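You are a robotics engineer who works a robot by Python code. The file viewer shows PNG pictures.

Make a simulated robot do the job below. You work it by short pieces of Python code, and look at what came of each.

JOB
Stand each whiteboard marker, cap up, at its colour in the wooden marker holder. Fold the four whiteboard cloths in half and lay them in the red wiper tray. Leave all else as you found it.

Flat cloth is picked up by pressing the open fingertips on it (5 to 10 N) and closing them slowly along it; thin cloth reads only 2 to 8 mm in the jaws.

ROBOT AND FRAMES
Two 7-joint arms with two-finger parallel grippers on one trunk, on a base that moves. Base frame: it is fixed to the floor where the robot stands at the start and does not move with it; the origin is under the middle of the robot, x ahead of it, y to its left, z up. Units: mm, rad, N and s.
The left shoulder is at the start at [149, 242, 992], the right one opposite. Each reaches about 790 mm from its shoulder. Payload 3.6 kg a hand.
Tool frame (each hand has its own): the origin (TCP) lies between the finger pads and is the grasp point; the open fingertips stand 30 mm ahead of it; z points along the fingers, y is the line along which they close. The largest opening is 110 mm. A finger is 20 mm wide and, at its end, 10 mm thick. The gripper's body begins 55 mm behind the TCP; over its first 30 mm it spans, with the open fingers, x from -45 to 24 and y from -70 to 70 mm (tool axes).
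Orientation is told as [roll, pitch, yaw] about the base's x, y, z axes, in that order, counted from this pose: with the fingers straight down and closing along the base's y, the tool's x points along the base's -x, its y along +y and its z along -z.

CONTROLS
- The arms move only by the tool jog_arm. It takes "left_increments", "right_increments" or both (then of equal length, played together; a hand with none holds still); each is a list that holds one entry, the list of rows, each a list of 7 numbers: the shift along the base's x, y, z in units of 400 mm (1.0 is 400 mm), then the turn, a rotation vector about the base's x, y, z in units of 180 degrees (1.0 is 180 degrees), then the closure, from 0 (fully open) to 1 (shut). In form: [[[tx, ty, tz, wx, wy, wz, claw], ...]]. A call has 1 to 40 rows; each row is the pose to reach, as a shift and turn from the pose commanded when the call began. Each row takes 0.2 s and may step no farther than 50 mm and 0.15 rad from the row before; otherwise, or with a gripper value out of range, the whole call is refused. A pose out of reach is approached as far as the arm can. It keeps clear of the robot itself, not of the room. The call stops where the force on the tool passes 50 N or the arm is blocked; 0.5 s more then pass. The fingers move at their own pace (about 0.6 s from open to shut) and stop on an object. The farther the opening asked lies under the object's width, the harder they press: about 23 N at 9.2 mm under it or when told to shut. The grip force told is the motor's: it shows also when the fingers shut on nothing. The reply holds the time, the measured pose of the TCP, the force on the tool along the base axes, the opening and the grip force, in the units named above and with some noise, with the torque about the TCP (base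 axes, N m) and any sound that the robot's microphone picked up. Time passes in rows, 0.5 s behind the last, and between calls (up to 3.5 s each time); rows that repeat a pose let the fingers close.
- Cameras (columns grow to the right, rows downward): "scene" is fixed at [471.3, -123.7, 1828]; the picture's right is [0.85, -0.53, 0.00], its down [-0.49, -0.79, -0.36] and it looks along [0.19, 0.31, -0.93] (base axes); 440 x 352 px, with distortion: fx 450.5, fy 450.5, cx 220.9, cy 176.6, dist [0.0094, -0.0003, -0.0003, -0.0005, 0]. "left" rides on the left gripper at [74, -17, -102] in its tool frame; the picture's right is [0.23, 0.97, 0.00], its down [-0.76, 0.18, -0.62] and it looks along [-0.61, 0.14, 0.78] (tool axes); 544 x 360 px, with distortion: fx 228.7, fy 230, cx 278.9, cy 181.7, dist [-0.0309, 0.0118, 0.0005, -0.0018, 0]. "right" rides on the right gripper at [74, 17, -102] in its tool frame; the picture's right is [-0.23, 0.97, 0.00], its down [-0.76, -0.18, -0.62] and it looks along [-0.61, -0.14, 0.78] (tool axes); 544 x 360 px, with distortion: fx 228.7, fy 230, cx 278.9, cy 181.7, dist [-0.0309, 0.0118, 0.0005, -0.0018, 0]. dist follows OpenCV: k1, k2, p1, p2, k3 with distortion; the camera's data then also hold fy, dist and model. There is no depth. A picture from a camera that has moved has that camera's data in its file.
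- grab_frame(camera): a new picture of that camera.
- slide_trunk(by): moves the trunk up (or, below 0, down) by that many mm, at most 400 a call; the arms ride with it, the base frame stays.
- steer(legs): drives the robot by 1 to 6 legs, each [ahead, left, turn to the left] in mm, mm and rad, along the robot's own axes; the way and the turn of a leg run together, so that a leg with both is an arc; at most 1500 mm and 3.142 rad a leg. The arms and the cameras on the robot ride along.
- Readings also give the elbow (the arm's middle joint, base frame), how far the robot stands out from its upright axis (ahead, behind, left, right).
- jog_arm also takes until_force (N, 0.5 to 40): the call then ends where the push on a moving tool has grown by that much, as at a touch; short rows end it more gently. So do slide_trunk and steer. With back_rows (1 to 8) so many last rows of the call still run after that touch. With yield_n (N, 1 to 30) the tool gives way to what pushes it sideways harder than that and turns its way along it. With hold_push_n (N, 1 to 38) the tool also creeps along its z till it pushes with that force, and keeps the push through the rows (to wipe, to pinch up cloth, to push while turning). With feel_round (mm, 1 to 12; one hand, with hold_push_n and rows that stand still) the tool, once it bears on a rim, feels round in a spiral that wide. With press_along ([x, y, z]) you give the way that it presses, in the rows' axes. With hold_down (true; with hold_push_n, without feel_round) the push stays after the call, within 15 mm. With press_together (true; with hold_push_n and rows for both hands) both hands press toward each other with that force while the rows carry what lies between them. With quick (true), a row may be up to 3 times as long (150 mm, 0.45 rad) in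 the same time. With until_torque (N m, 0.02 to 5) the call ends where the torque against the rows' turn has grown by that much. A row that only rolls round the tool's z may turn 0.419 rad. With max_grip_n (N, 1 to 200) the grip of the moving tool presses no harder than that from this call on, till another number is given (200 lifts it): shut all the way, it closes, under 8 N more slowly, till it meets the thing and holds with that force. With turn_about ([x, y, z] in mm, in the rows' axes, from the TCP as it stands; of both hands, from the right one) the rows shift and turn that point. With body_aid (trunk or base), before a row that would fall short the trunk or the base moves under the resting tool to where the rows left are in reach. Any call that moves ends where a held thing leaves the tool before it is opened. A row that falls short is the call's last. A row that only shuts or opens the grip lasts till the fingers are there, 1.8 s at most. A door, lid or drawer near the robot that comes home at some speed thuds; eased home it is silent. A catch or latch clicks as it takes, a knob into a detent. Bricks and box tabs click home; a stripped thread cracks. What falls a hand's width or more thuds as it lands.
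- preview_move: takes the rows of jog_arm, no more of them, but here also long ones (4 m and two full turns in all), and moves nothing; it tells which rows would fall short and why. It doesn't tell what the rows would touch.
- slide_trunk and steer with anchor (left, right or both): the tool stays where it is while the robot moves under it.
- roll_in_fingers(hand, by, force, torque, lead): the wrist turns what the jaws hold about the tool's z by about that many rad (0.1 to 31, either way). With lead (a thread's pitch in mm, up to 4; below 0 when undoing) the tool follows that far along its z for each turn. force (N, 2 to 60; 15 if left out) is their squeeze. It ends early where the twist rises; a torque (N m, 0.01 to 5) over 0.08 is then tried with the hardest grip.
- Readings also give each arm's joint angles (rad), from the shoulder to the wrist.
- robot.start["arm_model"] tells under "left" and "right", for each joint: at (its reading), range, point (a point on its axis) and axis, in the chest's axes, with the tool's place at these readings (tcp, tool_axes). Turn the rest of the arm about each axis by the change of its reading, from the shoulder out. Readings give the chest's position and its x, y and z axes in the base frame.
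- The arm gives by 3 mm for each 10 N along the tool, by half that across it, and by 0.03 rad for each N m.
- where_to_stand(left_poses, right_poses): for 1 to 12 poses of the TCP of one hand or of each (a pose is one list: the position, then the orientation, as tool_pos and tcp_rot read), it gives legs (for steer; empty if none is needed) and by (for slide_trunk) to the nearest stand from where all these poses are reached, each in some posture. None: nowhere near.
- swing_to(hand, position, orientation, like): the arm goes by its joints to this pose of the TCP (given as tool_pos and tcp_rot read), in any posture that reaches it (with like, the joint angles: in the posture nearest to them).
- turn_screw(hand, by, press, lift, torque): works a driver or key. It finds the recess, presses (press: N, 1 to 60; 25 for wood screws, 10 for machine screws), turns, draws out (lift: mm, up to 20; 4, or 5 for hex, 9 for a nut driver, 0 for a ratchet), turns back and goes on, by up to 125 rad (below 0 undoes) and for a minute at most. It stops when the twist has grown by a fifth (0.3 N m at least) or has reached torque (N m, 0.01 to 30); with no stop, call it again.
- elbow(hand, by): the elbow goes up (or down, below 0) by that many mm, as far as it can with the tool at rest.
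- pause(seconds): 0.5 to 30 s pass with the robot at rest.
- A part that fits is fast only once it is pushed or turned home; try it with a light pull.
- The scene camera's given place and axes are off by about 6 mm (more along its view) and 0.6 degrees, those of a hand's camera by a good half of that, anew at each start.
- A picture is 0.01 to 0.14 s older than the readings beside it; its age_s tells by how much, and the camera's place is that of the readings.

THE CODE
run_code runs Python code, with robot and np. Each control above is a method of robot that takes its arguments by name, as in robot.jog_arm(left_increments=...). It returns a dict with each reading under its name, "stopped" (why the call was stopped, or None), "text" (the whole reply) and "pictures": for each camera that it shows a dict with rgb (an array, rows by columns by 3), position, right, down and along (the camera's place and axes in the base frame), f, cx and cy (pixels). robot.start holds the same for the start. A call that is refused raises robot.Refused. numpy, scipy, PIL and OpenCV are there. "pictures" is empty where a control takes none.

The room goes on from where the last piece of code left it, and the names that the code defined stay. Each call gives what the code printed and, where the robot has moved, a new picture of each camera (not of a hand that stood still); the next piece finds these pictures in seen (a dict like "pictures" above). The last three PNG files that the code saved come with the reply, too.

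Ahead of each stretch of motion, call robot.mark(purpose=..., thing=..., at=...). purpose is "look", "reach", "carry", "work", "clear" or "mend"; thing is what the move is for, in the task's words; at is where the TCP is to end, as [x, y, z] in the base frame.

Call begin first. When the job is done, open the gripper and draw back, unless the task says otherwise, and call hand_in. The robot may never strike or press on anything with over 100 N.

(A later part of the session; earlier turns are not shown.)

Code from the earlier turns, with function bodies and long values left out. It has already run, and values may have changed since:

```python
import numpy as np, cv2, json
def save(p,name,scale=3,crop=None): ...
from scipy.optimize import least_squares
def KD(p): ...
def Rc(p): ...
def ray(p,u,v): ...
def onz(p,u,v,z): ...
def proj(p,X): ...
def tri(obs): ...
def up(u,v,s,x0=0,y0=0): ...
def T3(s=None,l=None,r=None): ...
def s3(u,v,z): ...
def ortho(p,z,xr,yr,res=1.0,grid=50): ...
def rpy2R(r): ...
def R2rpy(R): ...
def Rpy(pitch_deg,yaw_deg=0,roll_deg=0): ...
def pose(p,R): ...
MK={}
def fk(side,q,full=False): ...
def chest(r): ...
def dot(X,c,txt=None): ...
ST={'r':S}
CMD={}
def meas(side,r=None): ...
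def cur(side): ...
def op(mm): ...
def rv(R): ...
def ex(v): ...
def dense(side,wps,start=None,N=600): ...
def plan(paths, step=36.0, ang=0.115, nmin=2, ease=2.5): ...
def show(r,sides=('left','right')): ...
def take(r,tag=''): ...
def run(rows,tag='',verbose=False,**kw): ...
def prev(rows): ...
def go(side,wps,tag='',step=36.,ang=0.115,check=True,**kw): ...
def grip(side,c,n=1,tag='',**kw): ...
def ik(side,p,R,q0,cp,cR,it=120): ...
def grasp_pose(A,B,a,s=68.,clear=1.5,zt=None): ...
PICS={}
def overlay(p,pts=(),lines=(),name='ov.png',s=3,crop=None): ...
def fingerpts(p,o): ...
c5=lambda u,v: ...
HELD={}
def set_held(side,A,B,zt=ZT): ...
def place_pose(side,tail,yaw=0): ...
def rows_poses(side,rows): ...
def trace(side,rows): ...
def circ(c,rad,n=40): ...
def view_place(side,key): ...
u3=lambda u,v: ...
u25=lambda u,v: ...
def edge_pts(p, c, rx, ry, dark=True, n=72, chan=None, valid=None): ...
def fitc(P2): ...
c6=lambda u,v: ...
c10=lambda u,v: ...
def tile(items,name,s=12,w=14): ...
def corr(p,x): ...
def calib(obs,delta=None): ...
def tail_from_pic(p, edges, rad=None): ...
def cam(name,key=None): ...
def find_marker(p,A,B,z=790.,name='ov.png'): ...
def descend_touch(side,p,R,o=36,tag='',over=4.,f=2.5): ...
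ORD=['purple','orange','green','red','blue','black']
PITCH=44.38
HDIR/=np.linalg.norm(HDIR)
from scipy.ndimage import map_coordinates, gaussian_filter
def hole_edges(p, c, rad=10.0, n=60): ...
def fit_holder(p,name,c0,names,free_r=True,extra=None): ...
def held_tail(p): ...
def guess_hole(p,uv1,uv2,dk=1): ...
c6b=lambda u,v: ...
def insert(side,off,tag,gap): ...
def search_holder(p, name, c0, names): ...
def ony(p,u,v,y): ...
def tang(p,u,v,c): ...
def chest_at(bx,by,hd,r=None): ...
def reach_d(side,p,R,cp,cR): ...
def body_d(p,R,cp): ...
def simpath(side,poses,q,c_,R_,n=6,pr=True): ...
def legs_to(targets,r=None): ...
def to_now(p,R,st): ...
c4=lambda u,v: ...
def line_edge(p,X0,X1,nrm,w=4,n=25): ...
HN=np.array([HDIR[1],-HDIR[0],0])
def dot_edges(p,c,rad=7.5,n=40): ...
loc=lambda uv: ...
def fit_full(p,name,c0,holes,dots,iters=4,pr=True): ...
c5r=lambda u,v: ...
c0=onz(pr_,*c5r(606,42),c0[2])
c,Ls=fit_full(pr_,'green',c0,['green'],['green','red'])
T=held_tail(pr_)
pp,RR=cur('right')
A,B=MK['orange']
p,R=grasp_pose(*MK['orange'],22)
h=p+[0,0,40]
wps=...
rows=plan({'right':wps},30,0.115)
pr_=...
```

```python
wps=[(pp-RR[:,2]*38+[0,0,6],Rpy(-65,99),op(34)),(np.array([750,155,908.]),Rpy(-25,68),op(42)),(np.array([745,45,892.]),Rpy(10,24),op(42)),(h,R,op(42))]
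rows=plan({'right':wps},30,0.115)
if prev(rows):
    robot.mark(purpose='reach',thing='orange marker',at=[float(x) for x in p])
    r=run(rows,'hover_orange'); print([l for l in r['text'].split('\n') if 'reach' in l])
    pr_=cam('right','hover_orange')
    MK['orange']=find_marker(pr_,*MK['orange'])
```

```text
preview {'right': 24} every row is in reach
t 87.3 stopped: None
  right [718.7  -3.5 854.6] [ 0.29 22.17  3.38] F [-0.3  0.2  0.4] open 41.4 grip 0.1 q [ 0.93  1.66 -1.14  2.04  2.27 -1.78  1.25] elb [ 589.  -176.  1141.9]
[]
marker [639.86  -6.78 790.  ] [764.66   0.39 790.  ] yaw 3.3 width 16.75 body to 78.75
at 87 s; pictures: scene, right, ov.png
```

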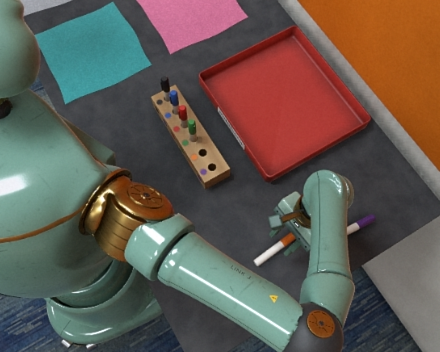

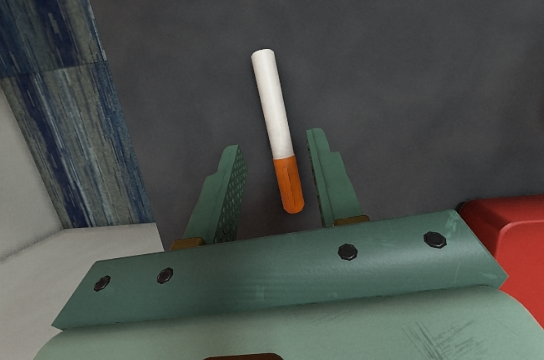

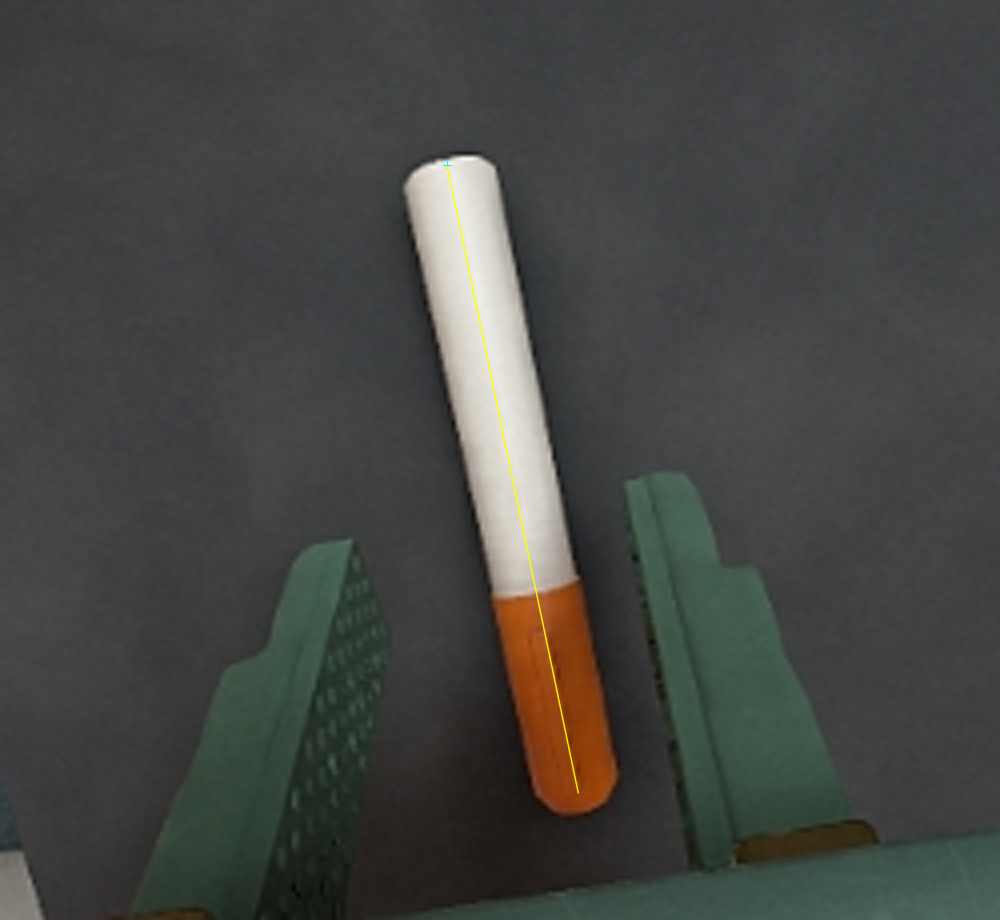

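```python
def pick(side,n,a=22):
    p,R=grasp_pose(*MK[n],a)
    if not prev(plan({side:[(p+[0,0,15],R,op(38)),(p+[0,0,-4],R,op(36))]},15)): return False
    r=go(side,[(p+[0,0,12],R,op(36))],'pre_'+n)
    r=descend_touch(side,p,R,tag='touch_'+n,over=8)
    pp,RR=meas(side); zt=min((pp+RR@[x,0,30])[2] for x in(-10,10))+0.3
    if not(r['stopped'] and zt<787): return False
    r=run({side:[[0,0,1.4/400,0,0,0,op(30)],[0,0,1.4/400,0,0,0,1.0]]},'close_'+n)
    set_held(side,*MK[n],zt=zt); return 14<r[side+'_opening']<19
if pick('right','orange'):
    pp,RR=cur('right')
    p2,R2=place_pose('right',np.array([677.5,275,831+9.]),100)
    rows=plan({'right':[(pp+[14,12,50],Rpy(17,8)),(np.array([765,130,925.]),Rpy(-20,55)),(p2+[30,-34,10],Rpy(-55,92)),(p2,R2)]},30,0.115)
    ok=prev(rows); trace('right',rows)
```

```text
preview {'right': 5} every row is in reach
preview {'right': 2} every row is in reach
t 88.2 stopped: None
  right [717.7  -2.4 825.9] [ 0.23 22.29  3.38] F [-0.2  0.1  0.3] open 36.5 grip 0.1 q [ 0.89  1.62 -1.17  2.01  2.18 -1.7   1.22] elb [ 597.  -173.  1131.1]
t 89.9 stopped: stopped in row 6 (right hand): the force on the tool changed by as much as was asked; the commanded pose now lies on the row's line, as far along as the tool got
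  right [718.2  -2.6 813.2] [ 0.29 22.17  3.38] F [-0.6 -0.4  2.2] open 36.1 grip 0.0 q [ 0.88  1.59 -1.19  1.99  2.15 -1.66  1.2 ] elb [ 600.  -171.1 1125. ]
low corner z 781.644863614608
t 90.9 stopped: None
  right [717.4  -2.9 814.2] [ 0.29 22.29  3.38] F [-0.2  0.   0.3] open 16.3 grip 23.0 q [ 0.88  1.6  -1.19  1.99  2.15 -1.66  1.2 ] elb [ 598.9 -171.1 1126. ]
tail in tool [63.01  0.   50.96] axis [-0.93  0.   -0.38] tilt 22.28822930538267
preview {'right': 24} every row is in reach
  tcp [719.71  -1.61 820.23] tail [642.47  -6.46 796.16] top [770.2    1.73 797.5 ] cam [687.65  12.86 942.43]
  tcp [724.12   1.44 837.13] tail [647.63  -5.02 811.15] top [775.09   5.87 815.66] cam [688.75  15.11 958.5 ]
  tcp [732.02   9.13 864.18] tail [657.53  -1.2  834.  ] top [783.79  16.32 845.57] cam [689.34  20.36 983.43]
  tcp [738.87  21.49 879.16] tail [667.94   5.46 843.39] top [791.08  33.27 864.55] cam [686.73  27.16 994.99]
  tcp [744.42  34.24 890.1 ] tail [677.71  13.06 849.24] top [796.23  50.9  879.33] cam [ 684.41   32.31 1002.19]
  tcp [749.15  47.16 898.74] tail [687.27  21.5  853.13] top [799.82  68.66 891.78] cam [ 682.73   36.38 1006.64]
  tcp [753.25  60.21 905.8 ] tail [696.74  30.81 855.7 ] top [802.08  86.35 902.63] cam [ 681.87   39.71 1009.02]
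  tcp [756.8   73.35 911.63] tail [706.11  41.03 857.29] top [803.15 103.84 912.26] cam [ 681.9    42.57 1009.67]
  tcp [759.82  86.59 916.42] tail [715.29  52.22 858.09] top [803.11 121.02 920.85] cam [ 682.85   45.18 1008.77]
  tcp [762.28  99.94 920.25] tail [724.14  64.45 858.18] top [801.98 137.81 928.48] cam [ 684.69   47.74 1006.41]
  tcp [764.07 113.41 923.09] tail [732.4   77.8  857.54] top [799.74 154.16 935.12] cam [ 687.31   50.45 1002.55]
  tcp [764.97 127.02 924.81] tail [739.66  92.42 856.04] top [796.28 169.99 940.66] cam [690.47  53.49 997.01]
  tcp [764.02 140.01 925.51] tail [744.61 107.55 853.83] top [790.79 184.46 945.13] cam [693.44  56.21 990.04]
  tcp [760.57 151.26 926.04] tail [746.31 121.82 851.9 ] top [782.69 196.54 949.25] cam [695.78  57.76 982.86]
  tcp [755.4  161.54 926.48] tail [745.57 135.9  850.24] top [772.88 206.94 953.16] cam [697.75  59.27 975.33]
  tcp [748.93 171.37 926.85] tail [742.8  150.28 848.85] top [761.91 216.16 956.91] cam [699.41  61.47 967.33]
  tcp [741.42 181.17 927.15] tail [738.21 165.29 847.75] top [750.17 224.6  960.55] cam [700.69  64.94 958.78]
  tcp [733.06 191.3  927.39] tail [731.92 181.29 846.97] top [737.99 232.63 964.07] cam [701.39  70.16 949.58]
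  tcp [723.99 202.16 927.55] tail [723.97 198.6  846.59] top [725.7  240.65 967.47] cam [701.21  77.65 939.64]
  tcp [714.45 214.18 927.63] tail [714.47 217.6  846.66] top [713.77 249.13 970.71] cam [699.73  87.89 928.9 ]
  tcp [704.09 227.46 926.35] tail [703.12 238.09 846.01] top [701.93 258.32 972.4 ] cam [696.29 100.93 916.36]
  tcp [691.84 241.09 921.8 ] tail [689.33 258.66 842.73] top [688.53 267.62 970.41] cam [690.95 115.69 900.74]
  tcp [684.12 249.34 918.63] tail [680.48 270.93 840.61] top [680.24 273.17 968.59] cam [687.3  125.26 891.02]
  tcp [681.54 252.1  917.63] tail [677.5 275.  840. ] top [677.5 275.  968. ] cam [686.06 128.56 887.84]
at 91 s; pictures: scene, right
```

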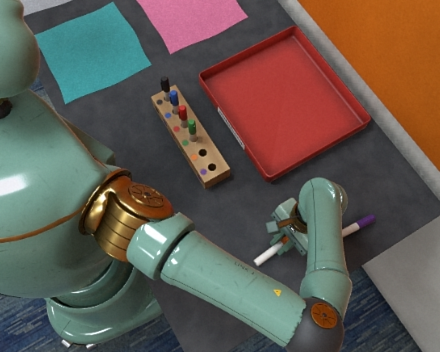

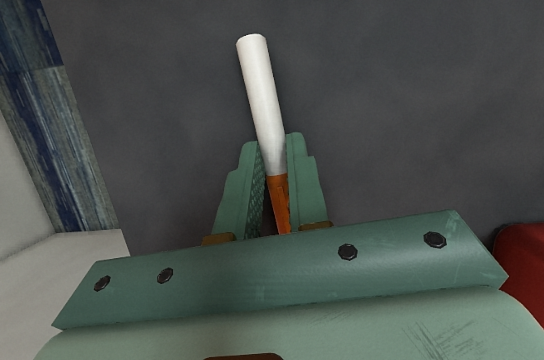

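```python
robot.mark(purpose='carry',thing='orange marker',at=[float(p2[0]),float(p2[1]),870.])
r=run(rows,'carry_orange'); print([l for l in r['text'].split('\n') if 'reach' in l])
pr_=cam('right','over_orange')
def dark_hole(p,box=(170,0,300,45)):
    g=gaussian_filter(np.asarray(p['rgb'],float)[box[1]:box[3],box[0]:box[2],0],1)
    m=(g<0.45*np.median(g)).astype(np.uint8); k,lab,st_,ce=cv2.connectedComponentsWithStats(m)
    return [(ce[i]+box[:2],st_[i,4]) for i in np.argsort(-st_[:,4]) if i>0]
print(dark_hole(pr_))
c0=onz(pr_,*dark_hole(pr_)[0][0],831.); print(c0)
c,Ls=fit_full(pr_,'orange',c0,['orange'],['orange','green'],iters=5)
T=held_tail(pr_); print('tail',T,'offset',c-T)
overlay(pr_,[],Ls+[circ(T,8.7)],s=7,crop=(130,0,320,110))
```

```text
t 96.1 stopped: None
  right [681.3 252.7 917. ] [  0.52 -67.78  99.18] F [1.4 0.5 1.2] open 16.3 grip 23.1 q [ 0.97  1.53 -1.34  2.33  2.74 -0.49 -1.52] elb [ 610.1 -165.1 1109. ]
[]
[(array([243.29,  19.41]), np.int32(398)), (array([175.26,  37.28]), np.int32(187))]
[678.41 273.43 831.  ]
hole orange [678.41 274.42 831.11] rot [-0.05  0.4  -1.04] {'b': (40, np.float64(0.0), np.float64(0.06)), 'd': (79, np.float64(0.15), np.float64(0.38)), 'f': (26, np.float64(0.14), np.float64(0.14)), 'h': (60, np.float64(-0.02), np.float64(0.08))}
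held: lateral -0.47 slope deg -1.27 width 17.7 18.8
tail [677.59 275.76 839.4 ] offset [ 0.82 -1.34 -8.28]
at 96 s; pictures: scene, right, ov.png
```

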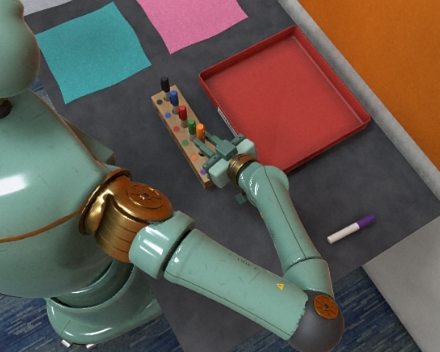

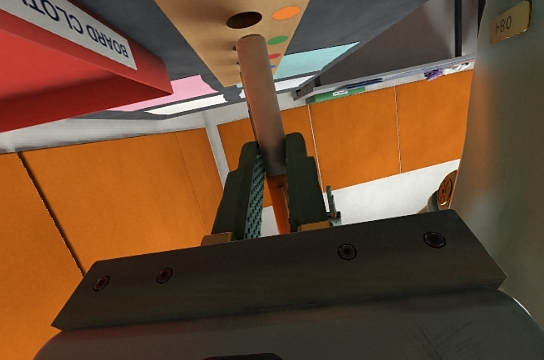

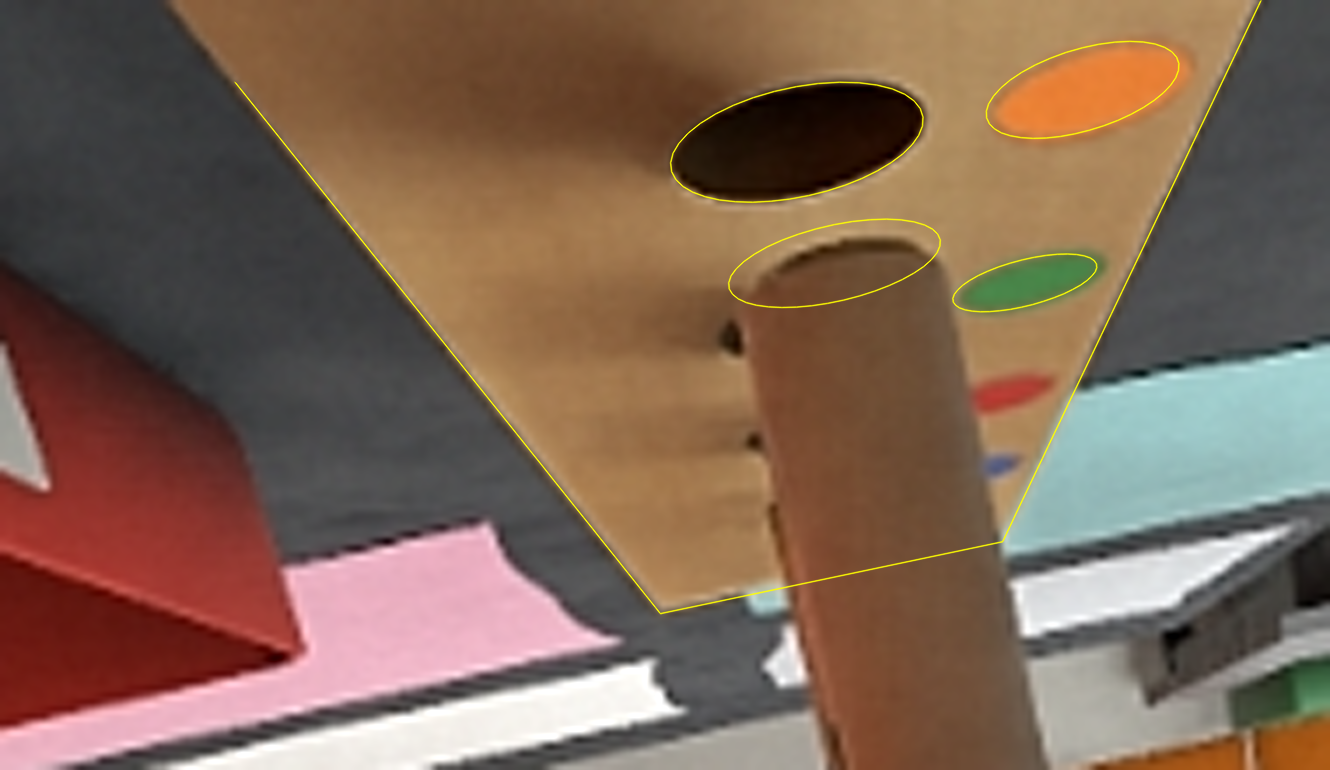

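```python
r=insert('right',c-T+[0.35,0.2,0],'insert_orange',11.3)
```

```text
shift [ 1.03 -0.77  0.  ]
t 99.2 stopped: stopped in row 13 (right hand): the force on the tool changed by as much as was asked; the commanded pose now lies on the row's line, as far along as the tool got
  right [681.8 251.9 869.6] [  0.4  -67.78  99.41] F [1.2 0.5 3.5] open 16.3 grip 23.4 q [ 0.86  1.45 -1.36  2.22  2.82 -0.47 -1.74] elb [ 620.  -156.1 1084.9]
torque [-0.18, 0.04, 0.18] sank 36.09999999999998
at 99 s; pictures: scene, right
```

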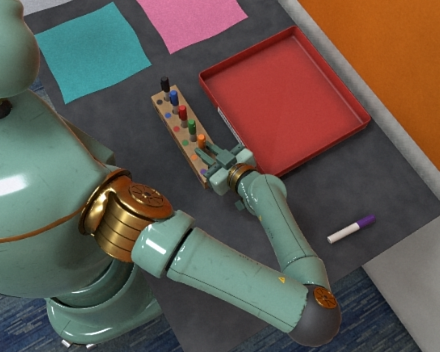

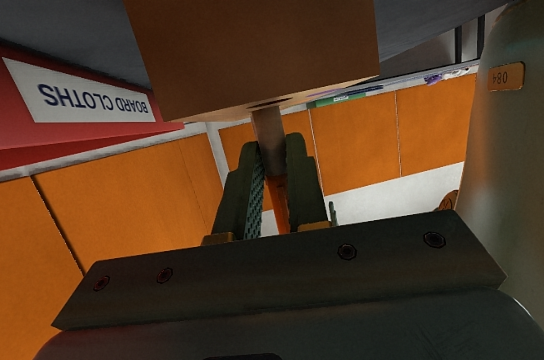

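```python
robot.mark(purpose='clear',thing='orange marker',at=[690,215,890])
r=grip('right',op(32),tag='rel_orange')
pp,RR=cur('right')
A,B=MK['purple']; MK['purple']=(A+[1,-3,0],B+[1,-3,0])
p,R=grasp_pose(*MK['purple'],22); h=p+[0,0,40]
wps=[(pp-RR[:,2]*36+[0,0,6],Rpy(-65,99),op(34)),(np.array([785,105,910.]),Rpy(-27,58),op(42)),(np.array([868,-20,890.]),Rpy(9,12),op(42)),(h,R,op(42))]
rows=plan({'right':wps},30,0.115)
print(np.array([a+b@[0,0,30] for a,b in rows_poses('right',rows)]).round())
if prev(rows):
    robot.mark(purpose='reach',thing='purple marker',at=[float(x) for x in p])
    r=run(rows,'hover_purple'); print([l for l in r['text'].split('\n') if 'reach' in l])
    pr_=cam('right','hover_purple')
    MK['purple']=find_marker(pr_,*MK['purple'])
```

```text
t 99.8 stopped: None
  right [682.  251.3 869.4] [  0.4  -67.78  99.29] F [1.4 0.6 1.4] open 32.3 grip 0.1 q [ 0.85  1.45 -1.36  2.22  2.82 -0.48 -1.74] elb [ 620.  -156.1 1084.9]
[[678. 274. 861.]
 [680. 259. 871.]
 [689. 232. 879.]
 [703. 210. 882.]
 [717. 195. 884.]
 [730. 182. 885.]
 [743. 170. 885.]
 [755. 158. 885.]
 [768. 146. 885.]
 [780. 133. 884.]
 [792. 117. 883.]
 [803.  99. 882.]
 [813.  82. 880.]
 [822.  66. 878.]
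 [830.  51. 876.]
 [837.  36. 873.]
 [844.  21. 871.]
 [850.   7. 868.]
 [857.  -7. 864.]
 [863. -20. 861.]
 [869. -32. 855.]
 [874. -43. 846.]
 [878. -53. 835.]
 [881. -58. 828.]
 [882. -60. 826.]]
preview {'right': 25} every row is in reach
t 105.4 stopped: None
  right [893.4 -61.3 853.9] [ 0.   22.12 -6.53] F [0.1 0.3 0.4] open 42.6 grip 0.0 q [-0.97  2.11  0.35  1.07  2.83 -1.62  0.65] elb [ 713.  -69. 1175.]
[]
marker [816.18 -53.46 790.  ] [940.48 -66.67 790.  ] yaw -6.1 width 17.0 body to 79.75
at 105 s; pictures: scene, right, ov.png
```

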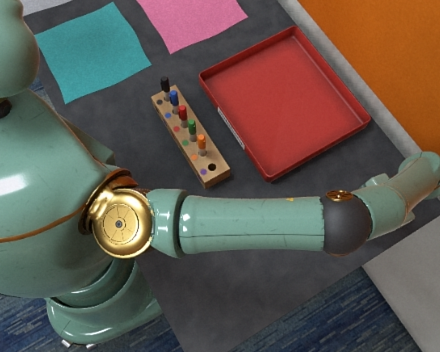

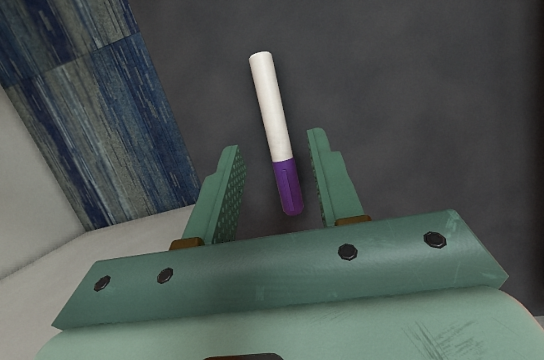

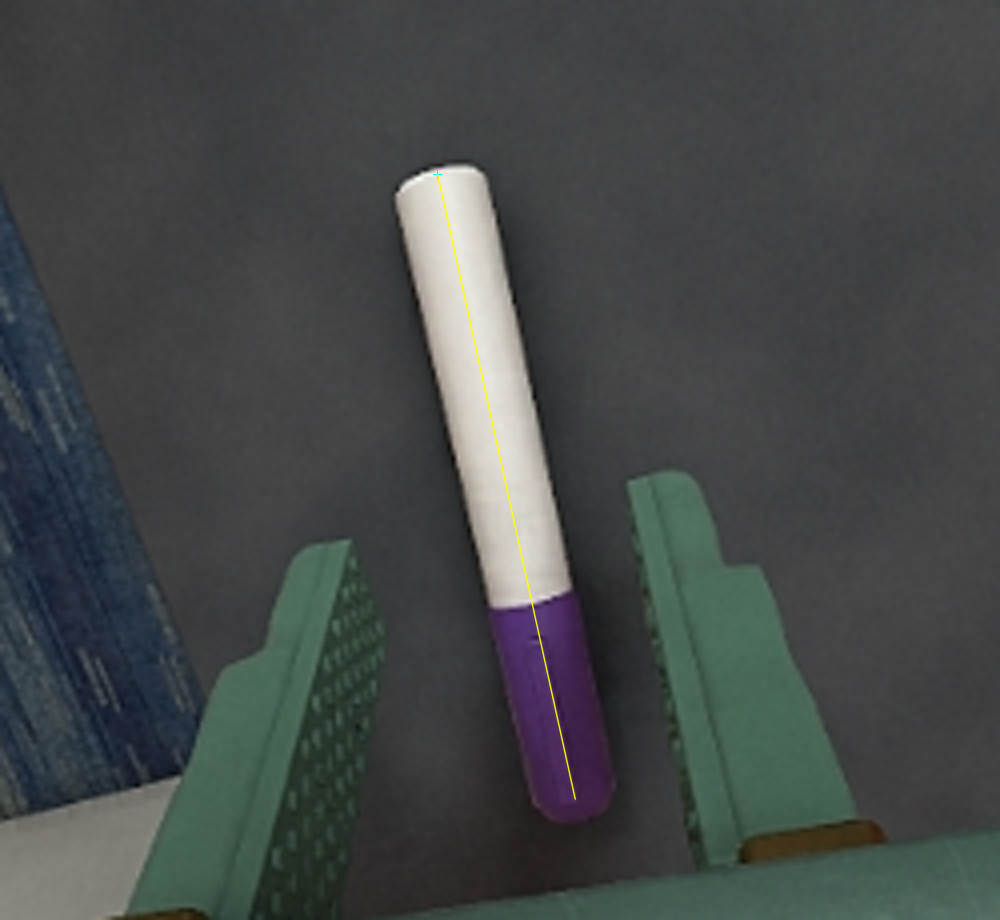

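```python
if pick('right','purple'):
    pp,RR=cur('right')
    p2,R2=place_pose('right',np.array([677,231,831+10.]),100)
    rows=plan({'right':[(pp+[-8,10,50],Rpy(17,-2)),(np.array([800,75,922.]),Rpy(-20,48)),(p2+[30,-32,9],Rpy(-56,91)),(p2,R2)]},30,0.115)
    ok=prev(rows); trace('right',rows)
```

```text
preview {'right': 5} every row is in reach
preview {'right': 2} every row is in reach
t 106.1 stopped: None
  right [893.5 -62.6 825.7] [ 0.   22.12 -6.02] F [-0.1  0.4  0.3] open 36.5 grip 0.1 q [-1.09  2.13  0.39  1.01  2.85 -1.57  0.59] elb [ 720.   -61.1 1157.9]
t 107.7 stopped: stopped in row 6 (right hand): the force on the tool changed by as much as was asked; the commanded pose now lies on the row's line, as far along as the tool got
  right [893.8 -62.1 814.5] [ 0.   22.12 -6.02] F [-1.2 -0.3  2.6] open 36.1 grip 0.0 q [-1.14  2.14  0.41  0.99  2.85 -1.55  0.57] elb [ 723.  -57. 1150.]
low corner z 782.9424702215429
t 108.3 stopped: None
  right [893.8 -61.9 815.9] [ 0.   22.12 -6.02] F [-0.2  0.2  0.5] open 16.3 grip 22.9 q [-1.13  2.14  0.41  0.99  2.85 -1.55  0.57] elb [ 723.   -58.  1151.9]
tail in tool [63.43  0.   51.31] axis [-0.93  0.   -0.38] tilt 22.116170892049777
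preview {'right': 25} every row is in reach
  tcp [893.11 -61.28 821.75] tail [815.62 -53.59 797.41] top [942.98 -66.26 798.53] cam [863.73 -41.21 943.83]
  tcp [891.   -58.73 839.29] tail [814.02 -52.51 813.  ] top [941.53 -62.86 817.34] cam [858.21 -38.87 960.53]
  tcp [885.43 -51.62 866.65] tail [809.92 -49.23 835.85] top [937.31 -53.25 847.72] cam [844.61 -33.33 985.68]
  tcp [876.92 -39.67 880.42] tail [804.08 -43.21 843.85] top [930.06 -36.82 865.58] cam [825.66 -26.07 995.99]
  tcp [868.46 -26.95 890.18] tail [798.92 -36.21 848.53] top [922.03 -19.16 879.16] cam [ 808.33  -20.02 1002.01]
  tcp [859.98 -13.85 897.74] tail [794.42 -28.42 851.42] top [913.21  -1.01 890.43] cam [ 792.37  -14.9  1005.43]
  tcp [851.41  -0.5  903.84] tail [790.46 -19.82 853.16] top [903.56  17.34 900.18] cam [ 777.69  -10.49 1006.96]
  tcp [842.69  13.03 908.85] tail [786.94 -10.39 854.09] top [893.07  35.69 908.83] cam [ 764.24   -6.6  1006.98]
  tcp [833.77  26.73 913.01] tail [783.72  -0.04 854.41] top [881.72  53.93 916.59] cam [ 751.98   -3.06 1005.7 ]
  tcp [824.56  40.58 916.44] tail [780.62  11.29 854.25] top [869.46  71.96 923.61] cam [ 740.84    0.31 1003.25]
  tcp [814.94  54.6  919.2 ] tail [777.41  23.72 853.67] top [856.25  89.67 929.96] cam [730.71   3.67 999.7 ]
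  tcp [804.7   68.8  921.31] tail [773.74  37.39 852.68] top [841.96 106.98 935.66] cam [721.38   7.17 994.98]
  tcp [793.87  82.8  922.77] tail [769.3   52.12 851.28] top [826.73 123.41 940.74] cam [713.    10.52 989.14]
  tcp [783.76  95.18 923.94] tail [764.88  66.32 850.01] top [812.02 137.55 945.33] cam [707.46  12.39 983.05]
  tcp [774.2  106.43 924.94] tail [760.3   80.32 848.9 ] top [797.76 149.87 949.62] cam [704.12  13.78 976.66]
  tcp [764.88 117.04 925.78] tail [755.27  94.51 847.97] top [783.78 160.83 953.67] cam [702.32  15.49 969.86]
  tcp [755.6  127.37 926.5 ] tail [749.57 109.14 847.21] top [769.95 170.77 957.53] cam [701.52  18.08 962.56]
  tcp [746.14 137.72 927.1 ] tail [742.94 124.45 846.67] top [756.2  179.98 961.23] cam [701.22  22.   954.69]
  tcp [736.33 148.35 927.57] tail [735.15 140.65 846.36] top [742.45 188.75 964.75] cam [700.89  27.66 946.19]
  tcp [725.93 159.58 927.9 ] tail [725.87 157.99 846.34] top [728.64 197.4  968.09] cam [699.92  35.45 936.98]
  tcp [714.7  171.77 928.07] tail [714.76 176.77 846.64] top [714.74 206.31 971.18] cam [697.48  45.79 926.96]
  tcp [702.71 184.8  926.92] tail [701.86 196.6  846.2 ] top [700.9  215.54 972.78] cam [693.38  58.52 915.24]
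  tcp [690.71 197.57 922.83] tail [688.26 215.87 843.37] top [687.47 224.26 971.09] cam [689.2   72.34 900.83]
  tcp [683.51 205.17 919.99] tail [679.84 227.23 841.53] top [679.59 229.33 969.51] cam [686.54  81.2  891.86]
  tcp [681.11 207.7  919.08] tail [677. 231. 841.] top [677. 231. 969.] cam [685.61  84.25 888.92]
at 108 s; pictures: scene, right
```

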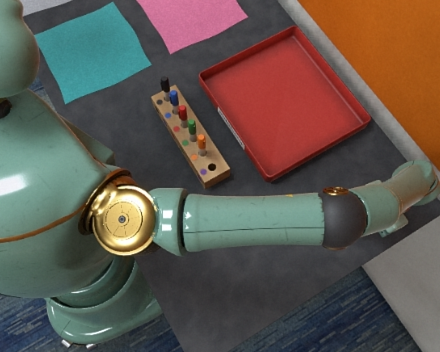

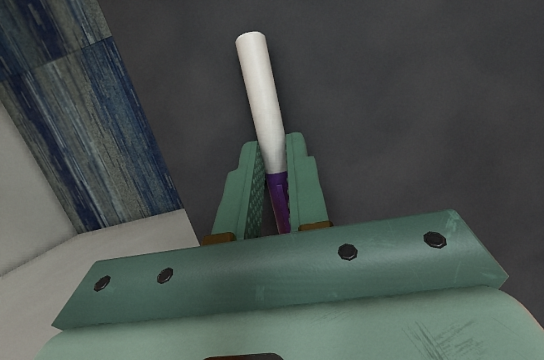

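```python
robot.mark(purpose='carry',thing='purple marker',at=[float(p2[0]),float(p2[1]),870.])
r=run(rows,'carry_purple'); print([l for l in r['text'].split('\n') if 'reach' in l])
pr_=cam('right','over_purple')
print(dark_hole(pr_,(200,0,290,36)))
c0=onz(pr_,*dark_hole(pr_,(200,0,290,36))[0][0],831.); print(c0)
c,Ls=fit_full(pr_,'purple',c0,['purple'],['purple','orange'],iters=5)
T=held_tail(pr_); print('tail',T,'offset',c-T)
overlay(pr_,[],Ls+[circ(T,8.7)],s=7,crop=(130,0,320,110))
```

```text
t 114.4 stopped: None
  right [681.  206.6 918.9] [  0.   -67.78 100.1 ] F [1.3 0.5 1.4] open 16.3 grip 22.8 q [ 1.64  1.68 -2.03  2.29  2.86 -0.68 -1.6 ] elb [ 572.1 -184.  1122.9]
[]
[(array([243.12,  16.09]), np.int32(409))]
[677.9  228.68 831.  ]
hole purple [677.69 228.34 831.62] rot [-0.63  0.96 -1.26] {'b': (40, np.float64(0.01), np.float64(0.04)), 'd': (70, np.float64(0.06), np.float64(0.2)), 'f': (26, np.float64(0.45), np.float64(0.45)), 'h': (60, np.float64(-0.04), np.float64(0.1))}
held: lateral -0.38 slope deg -1.64 width 17.6 19.0
tail [677.26 229.82 840.78] offset [ 0.44 -1.48 -9.16]
at 114 s; pictures: scene, right, ov.png
```

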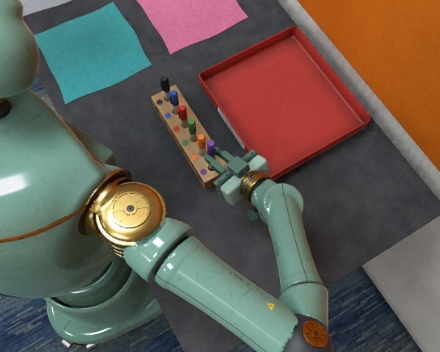

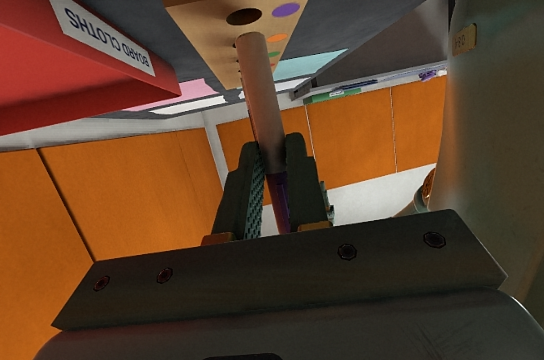

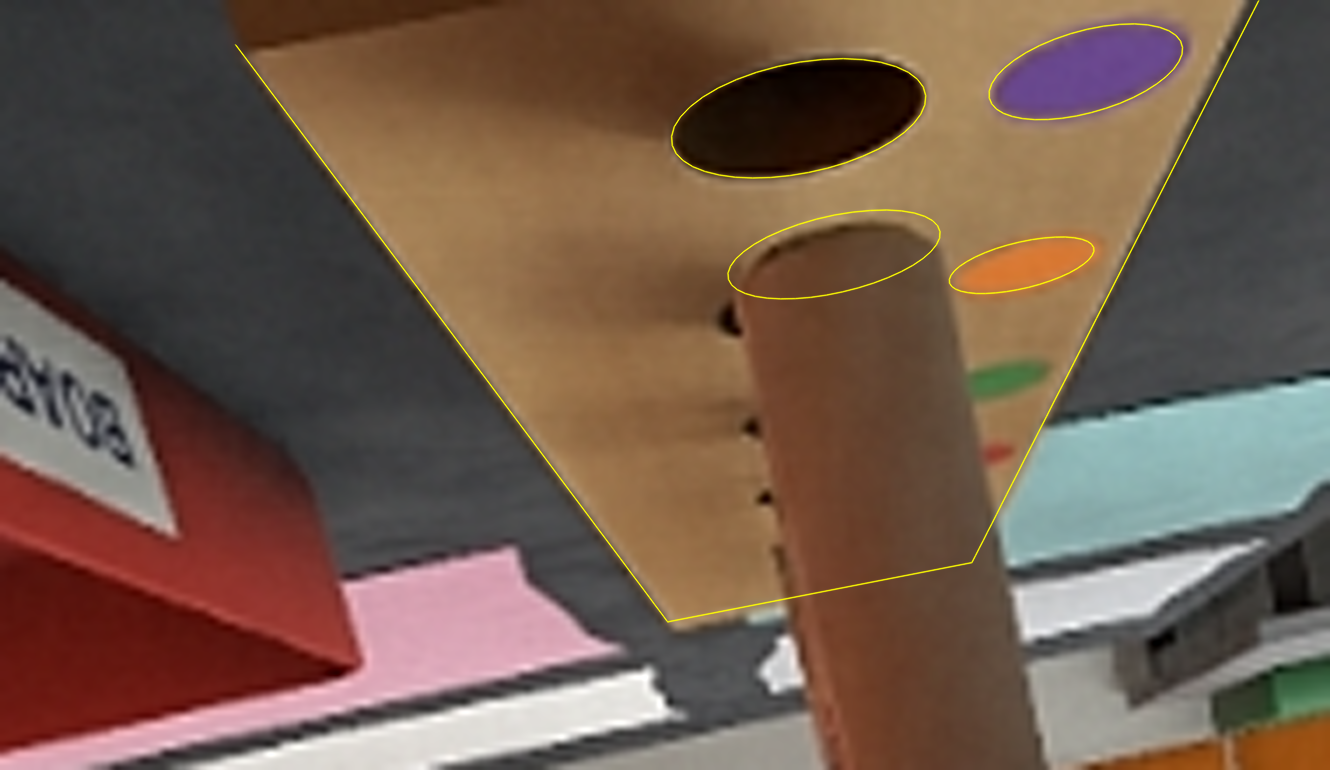

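```python
r=insert('right',c-T+[0.35,1.0,0],'insert_purple',11.5)
```

```text
shift [ 0.72 -1.14  0.  ]
t 115.9 stopped: stopped in row 5 (right hand): the force on the tool changed by as much as was asked; the commanded pose now lies on the row's line, as far along as the tool got
  right [682.1 206.1 908. ] [ -0.23 -67.78 100.21] F [1.3 0.7 1.1] open 16.3 grip 23.4 q [ 1.84  1.67 -2.25  2.27  2.86 -0.68 -1.64] elb [ 574.1 -182.1 1116.1]
torque [-0.2, 0.03, 0.16] sank -0.6000000000000227
at 116 s; pictures: scene, right
```

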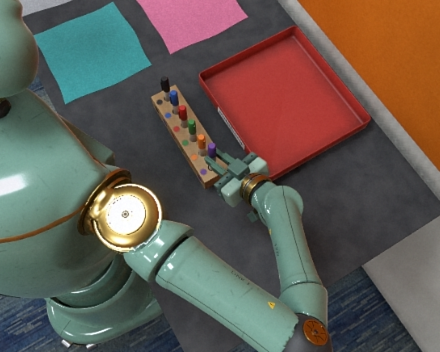

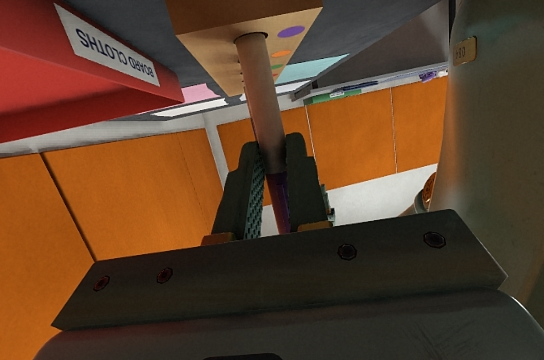

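```python
pr2=cam('right','rim_purple')
c2,Ls=fit_full(pr2,'purple',c,['purple'],['purple','orange'],iters=5)
T2=held_tail(pr2); print('tail',T2,'offset',c2-T2)
overlay(pr2,[],[],s=14,crop=(205,10,300,80))
overlay(pr2,[],Ls+[circ(T2,8.7)],s=7,crop=(130,0,320,110),name='ov2.png')
print(r['text'])
```

```text
hole purple [678.16 230.22 831.03] rot [-0.21  0.4  -1.06] {'b': (40, np.float64(0.01), np.float64(0.05)), 'd': (77, np.float64(-0.02), np.float64(0.48)), 'f': (30, np.float64(0.15), np.float64(0.15)), 'h': (37, np.float64(0.15), np.float64(0.17))}
held: lateral -0.26 slope deg -1.54 width 17.0 18.5
tail [678.39 229.33 829.88] offset [-0.23  0.9   1.15]
t: 115.9
left_tool_pos: [569.2, 717.4, 1119.5]
left_tcp_rot: [-0.005, -0.004, -1.166]
left_ft_force: [0.0, -0.3, 0.0]
left_wrist_torque: [0.04, 0.01, -0.01]
left_opening: 59.7
left_finger_force: 0.0
left_joint angles: [-0.162, 2.409, 0.564, 1.946, 2.803, -1.614, -0.407]
left_elbow: [288.9, 776.2, 1354.0]
right_tool_pos: [682.1, 206.1, 908.0]
right_tcp_rot: [-0.004, -1.183, 1.749]
right_ft_force: [1.3, 0.7, 1.1]
right_wrist_torque: [-0.2, 0.03, 0.16]
right_opening: 16.3
right_finger_force: 23.4
right_joint angles: [1.841, 1.669, -2.255, 2.267, 2.861, -0.682, -1.635]
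right_elbow: [574.1, -182.1, 1116.1]
right joints allow a turn about the tool's z of: [4.538, -1.396]
trunk travel left (down, up): [-252.0, 512.0]
robot x, y, heading: [281.1, 295.4, 0.403]
stands out: [490.0, 310.0, 520.0, 620.0]
chest position: [344.9, 322.5, 1138.7]
chest axes: [[0.9019, 0.3857, -0.1943], [-0.3932, 0.9195, 0.0001], [0.1787, 0.0763, 0.9809]]
stopped in row 5 (right hand): the force on the tool changed by as much as was asked; the commanded pose now lies on the row's line, as far along as the tool got
at 116 s; pictures: ov.png, ov2.png
```

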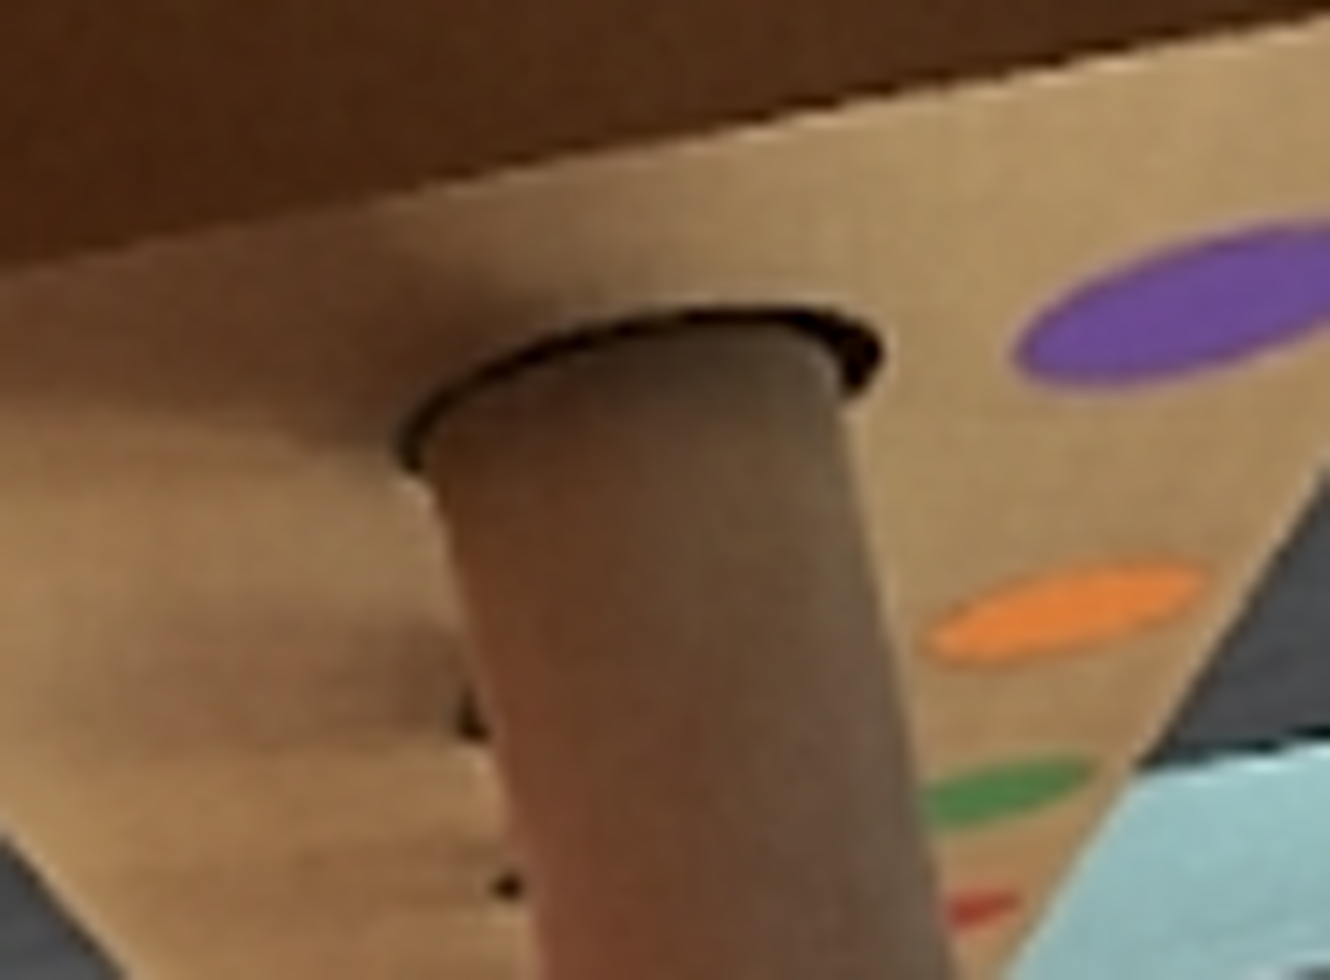

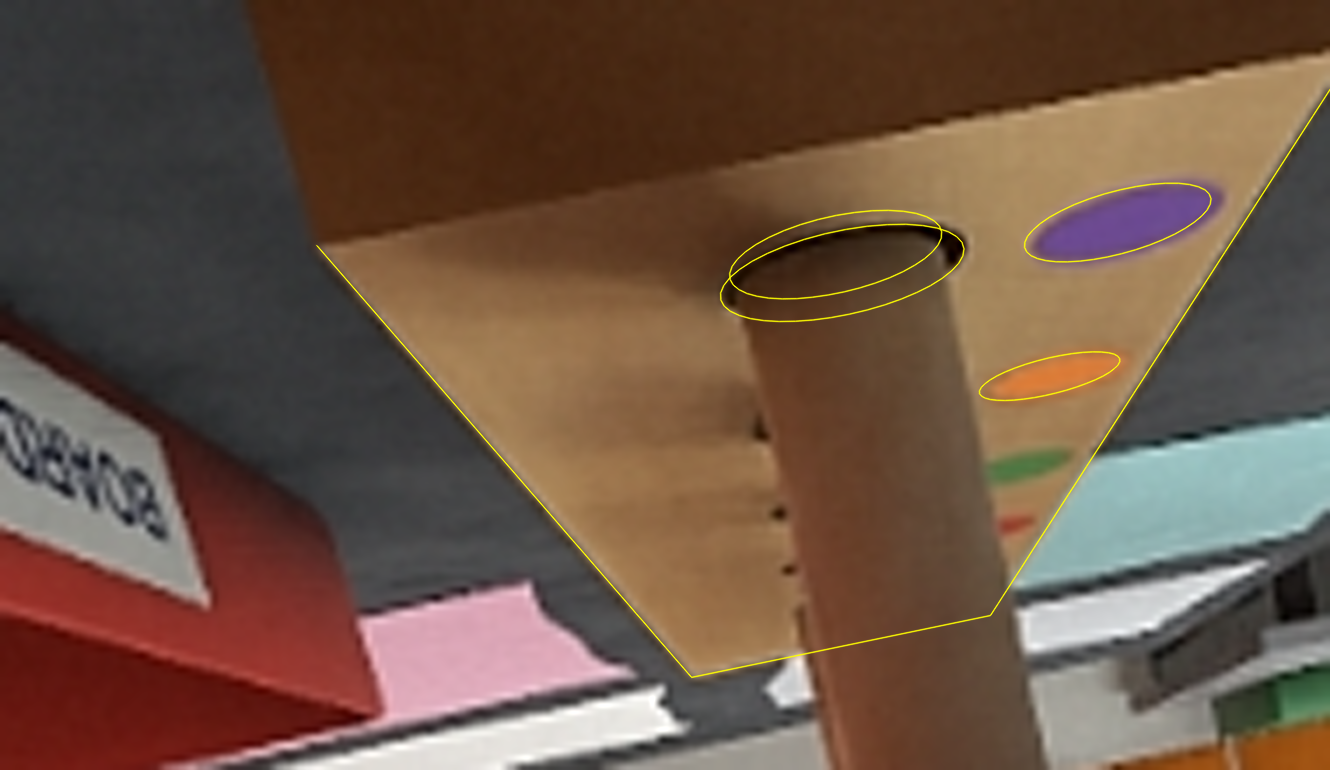

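```python
zs=[0.5,2,4,7,11,16,21,26,31,35,38,41,44]
rows={'right':[[-0.5/400,-0.3/400,-z/400,0,0,0,1.0] for z in zs]}
if prev(rows):
    z0=meas('right')[0][2]
    r=robot.jog_arm(right_increments=[rows['right']],until_force=4); take(r,'insert_purple2'); CMD.pop('right',None); show(r,('right',)); print('sank',z0-meas('right')[0][2])
```

```text
preview {'right': 13} right hand would fall short: row 8, 9, 10, 11, 12, 13 (row 8: joint 3, 5 at its end (1 is at the shoulder); short by 7.0 mm and 0.0 rad; another posture of the arm reaches the last pose; with body_aid the robot looks for a place from which the rows are in reach)
at 116 s; pictures: scene
```

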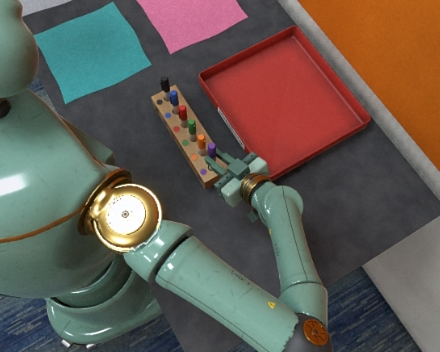

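```python
t,ax=HELD['right']; pp,RR=cur('right'); piv=RR@t
def turn_rows(dyaw,zs,sh=(-0.5,-0.3)):
    out=[]
    for z in zs:
        a=np.radians(dyaw)*min(1,z/30); M=ex([0,0,a]); d=piv-M@piv+[sh[0],sh[1],-z]
        out.append([*(d/400),0,0,a/np.pi,1.0])
    return {'right':out}
for dy in (-12,-6,6,12): print(dy); prev(turn_rows(dy,zs))
cpn,cRn=chest(ST['r']); q=np.array(ST['r']['right_joint angles'])
for q0_ in ([0.86,1.45,-1.36,2.22,2.6,-0.47,-1.74],[0.3,1.2,-0.8,2.22,2.3,-0.7,-1.2]):
    qq,e=ik('right',pp+[0,0,-38],RR,np.array(q0_),cpn,cRn); print(qq,e,cRn@fk('right',qq,True)[2][3]+cpn)
```

```text
-12
preview {'right': 13} right hand would fall short: row 10, 11, 12, 13 (row 10: joint 3, 5 at its end (1 is at the shoulder); short by 6.0 mm and 0.0 rad; another posture of the arm reaches the last pose; with body_aid the robot looks for a place from which the rows are in reach)
-6
preview {'right': 13} right hand would fall short: row 9, 10, 11, 12, 13 (row 9: joint 3, 5 at its end (1 is at the shoulder); short by 6.0 mm and 0.017 rad; another posture of the arm reaches the last pose; with body_aid the robot looks for a place from which the rows are in reach)
6
preview {'right': 13} right hand would fall short: row 6, 7, 8, 9, 10, 11, 12, 13 (row 6: joint 3, 5 at its end (1 is at the shoulder); short by 5.0 mm and 0.017 rad; another posture of the arm reaches the last pose; with body_aid the robot looks for a place from which the rows are in reach)
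12
preview {'right': 13} right hand would fall short: row 5, 6, 7, 8, 9, 10, 11, 12, 13 (row 5: joint 3, 5 at its end (1 is at the shoulder); short by 3.0 mm and 0.017 rad; another posture of the arm reaches the last pose; with body_aid the robot looks for a place from which the rows are in reach)
[-0.34  0.89  0.21  2.18  2.31 -1.23 -0.97] 0.012235177656907605 [ 486.83 -147.86  956.06]
[-0.32  0.82  0.24  2.18  2.29 -1.32 -0.91] 0.010550230579006448 [ 478.09 -136.95  940.28]
at 116 s; pictures: scene
```

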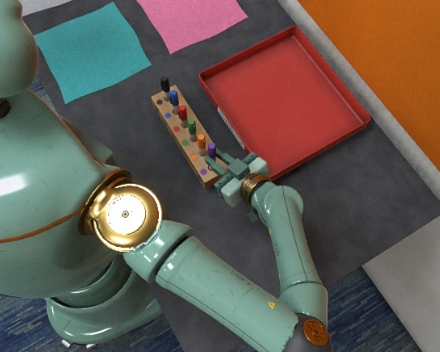

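```python
zs=[0.7,2.5,5,8,12,16,20,24,28,32,35,38,41]
for dy in (-16,-20):
    rows=turn_rows(dy,zs)
    if prev(rows): break
z0=meas('right')[0][2]
r=robot.jog_arm(right_increments=[rows['right']],until_force=4); take(r,'insert_purple2'); CMD.pop('right',None); show(r,('right',)); print(dy,'sank',z0-meas('right')[0][2]); print([l for l in r['text'].split('\n') if 'reach' in l])
```

```text
preview {'right': 13} right hand would fall short: row 10, 11, 12, 13 (row 10: joint 3, 5 at its end (1 is at the shoulder); short by 4.0 mm and 0.017 rad; another posture of the arm reaches the last pose; with body_aid the robot looks for a place from which the rows are in reach)
preview {'right': 13} right hand would fall short: row 10, 11, 12, 13 (row 10: joint 3, 5 at its end (1 is at the shoulder); short by 6.0 mm and 0.017 rad; another posture of the arm reaches the last pose; with body_aid the robot looks for a place from which the rows are in reach)
t 118.5 stopped: stopped in row 10 (right hand): the force on the tool changed by as much as was asked; the commanded pose now lies on the row's line, as far along as the tool got
  right [673.6 204.8 882.8] [ -0.69 -68.01  82.91] F [2.1 3.7 0.4] open 16.3 grip 23.0 q [ 1.97  1.78 -2.56  2.39  2.89 -0.26 -1.95] elb [ 537.9 -193.  1100.7]
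-20 sank 25.200000000000045
['right hand out of reach, approached as far as the arm can: row 10 (row 10: joint 3, 5 at its end (1 is at the shoulder); short by 6.0 mm and 0.017 rad)']
at 118 s; pictures: scene, right
```

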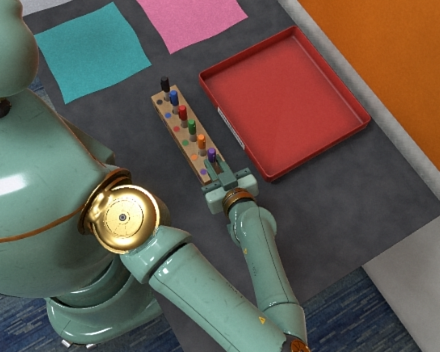

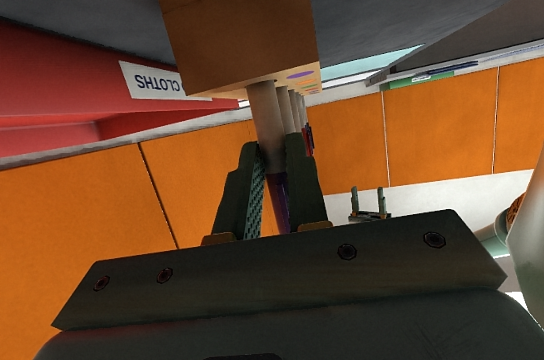

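```python
robot.mark(purpose='clear',thing='purple marker',at=[700,150,1000])
r=grip('right',op(34),tag='rel_purple')
pr_=cam('right','rel_purple'); save(pr_,'right.png',3,(130,0,420,240))
pp,RR=cur('right'); print(pp)
```

```text
t 119.2 stopped: None
  right [673.4 203.8 882.3] [ -0.11 -67.49  81.76] F [1.4 0.3 1. ] open 34.6 grip 0.0 q [ 1.94  1.78 -2.54  2.4   2.88 -0.25 -1.94] elb [ 536.9 -193.  1103.1]
[673.6 204.8 882.8]
at 119 s; pictures: scene, right, right.png
```

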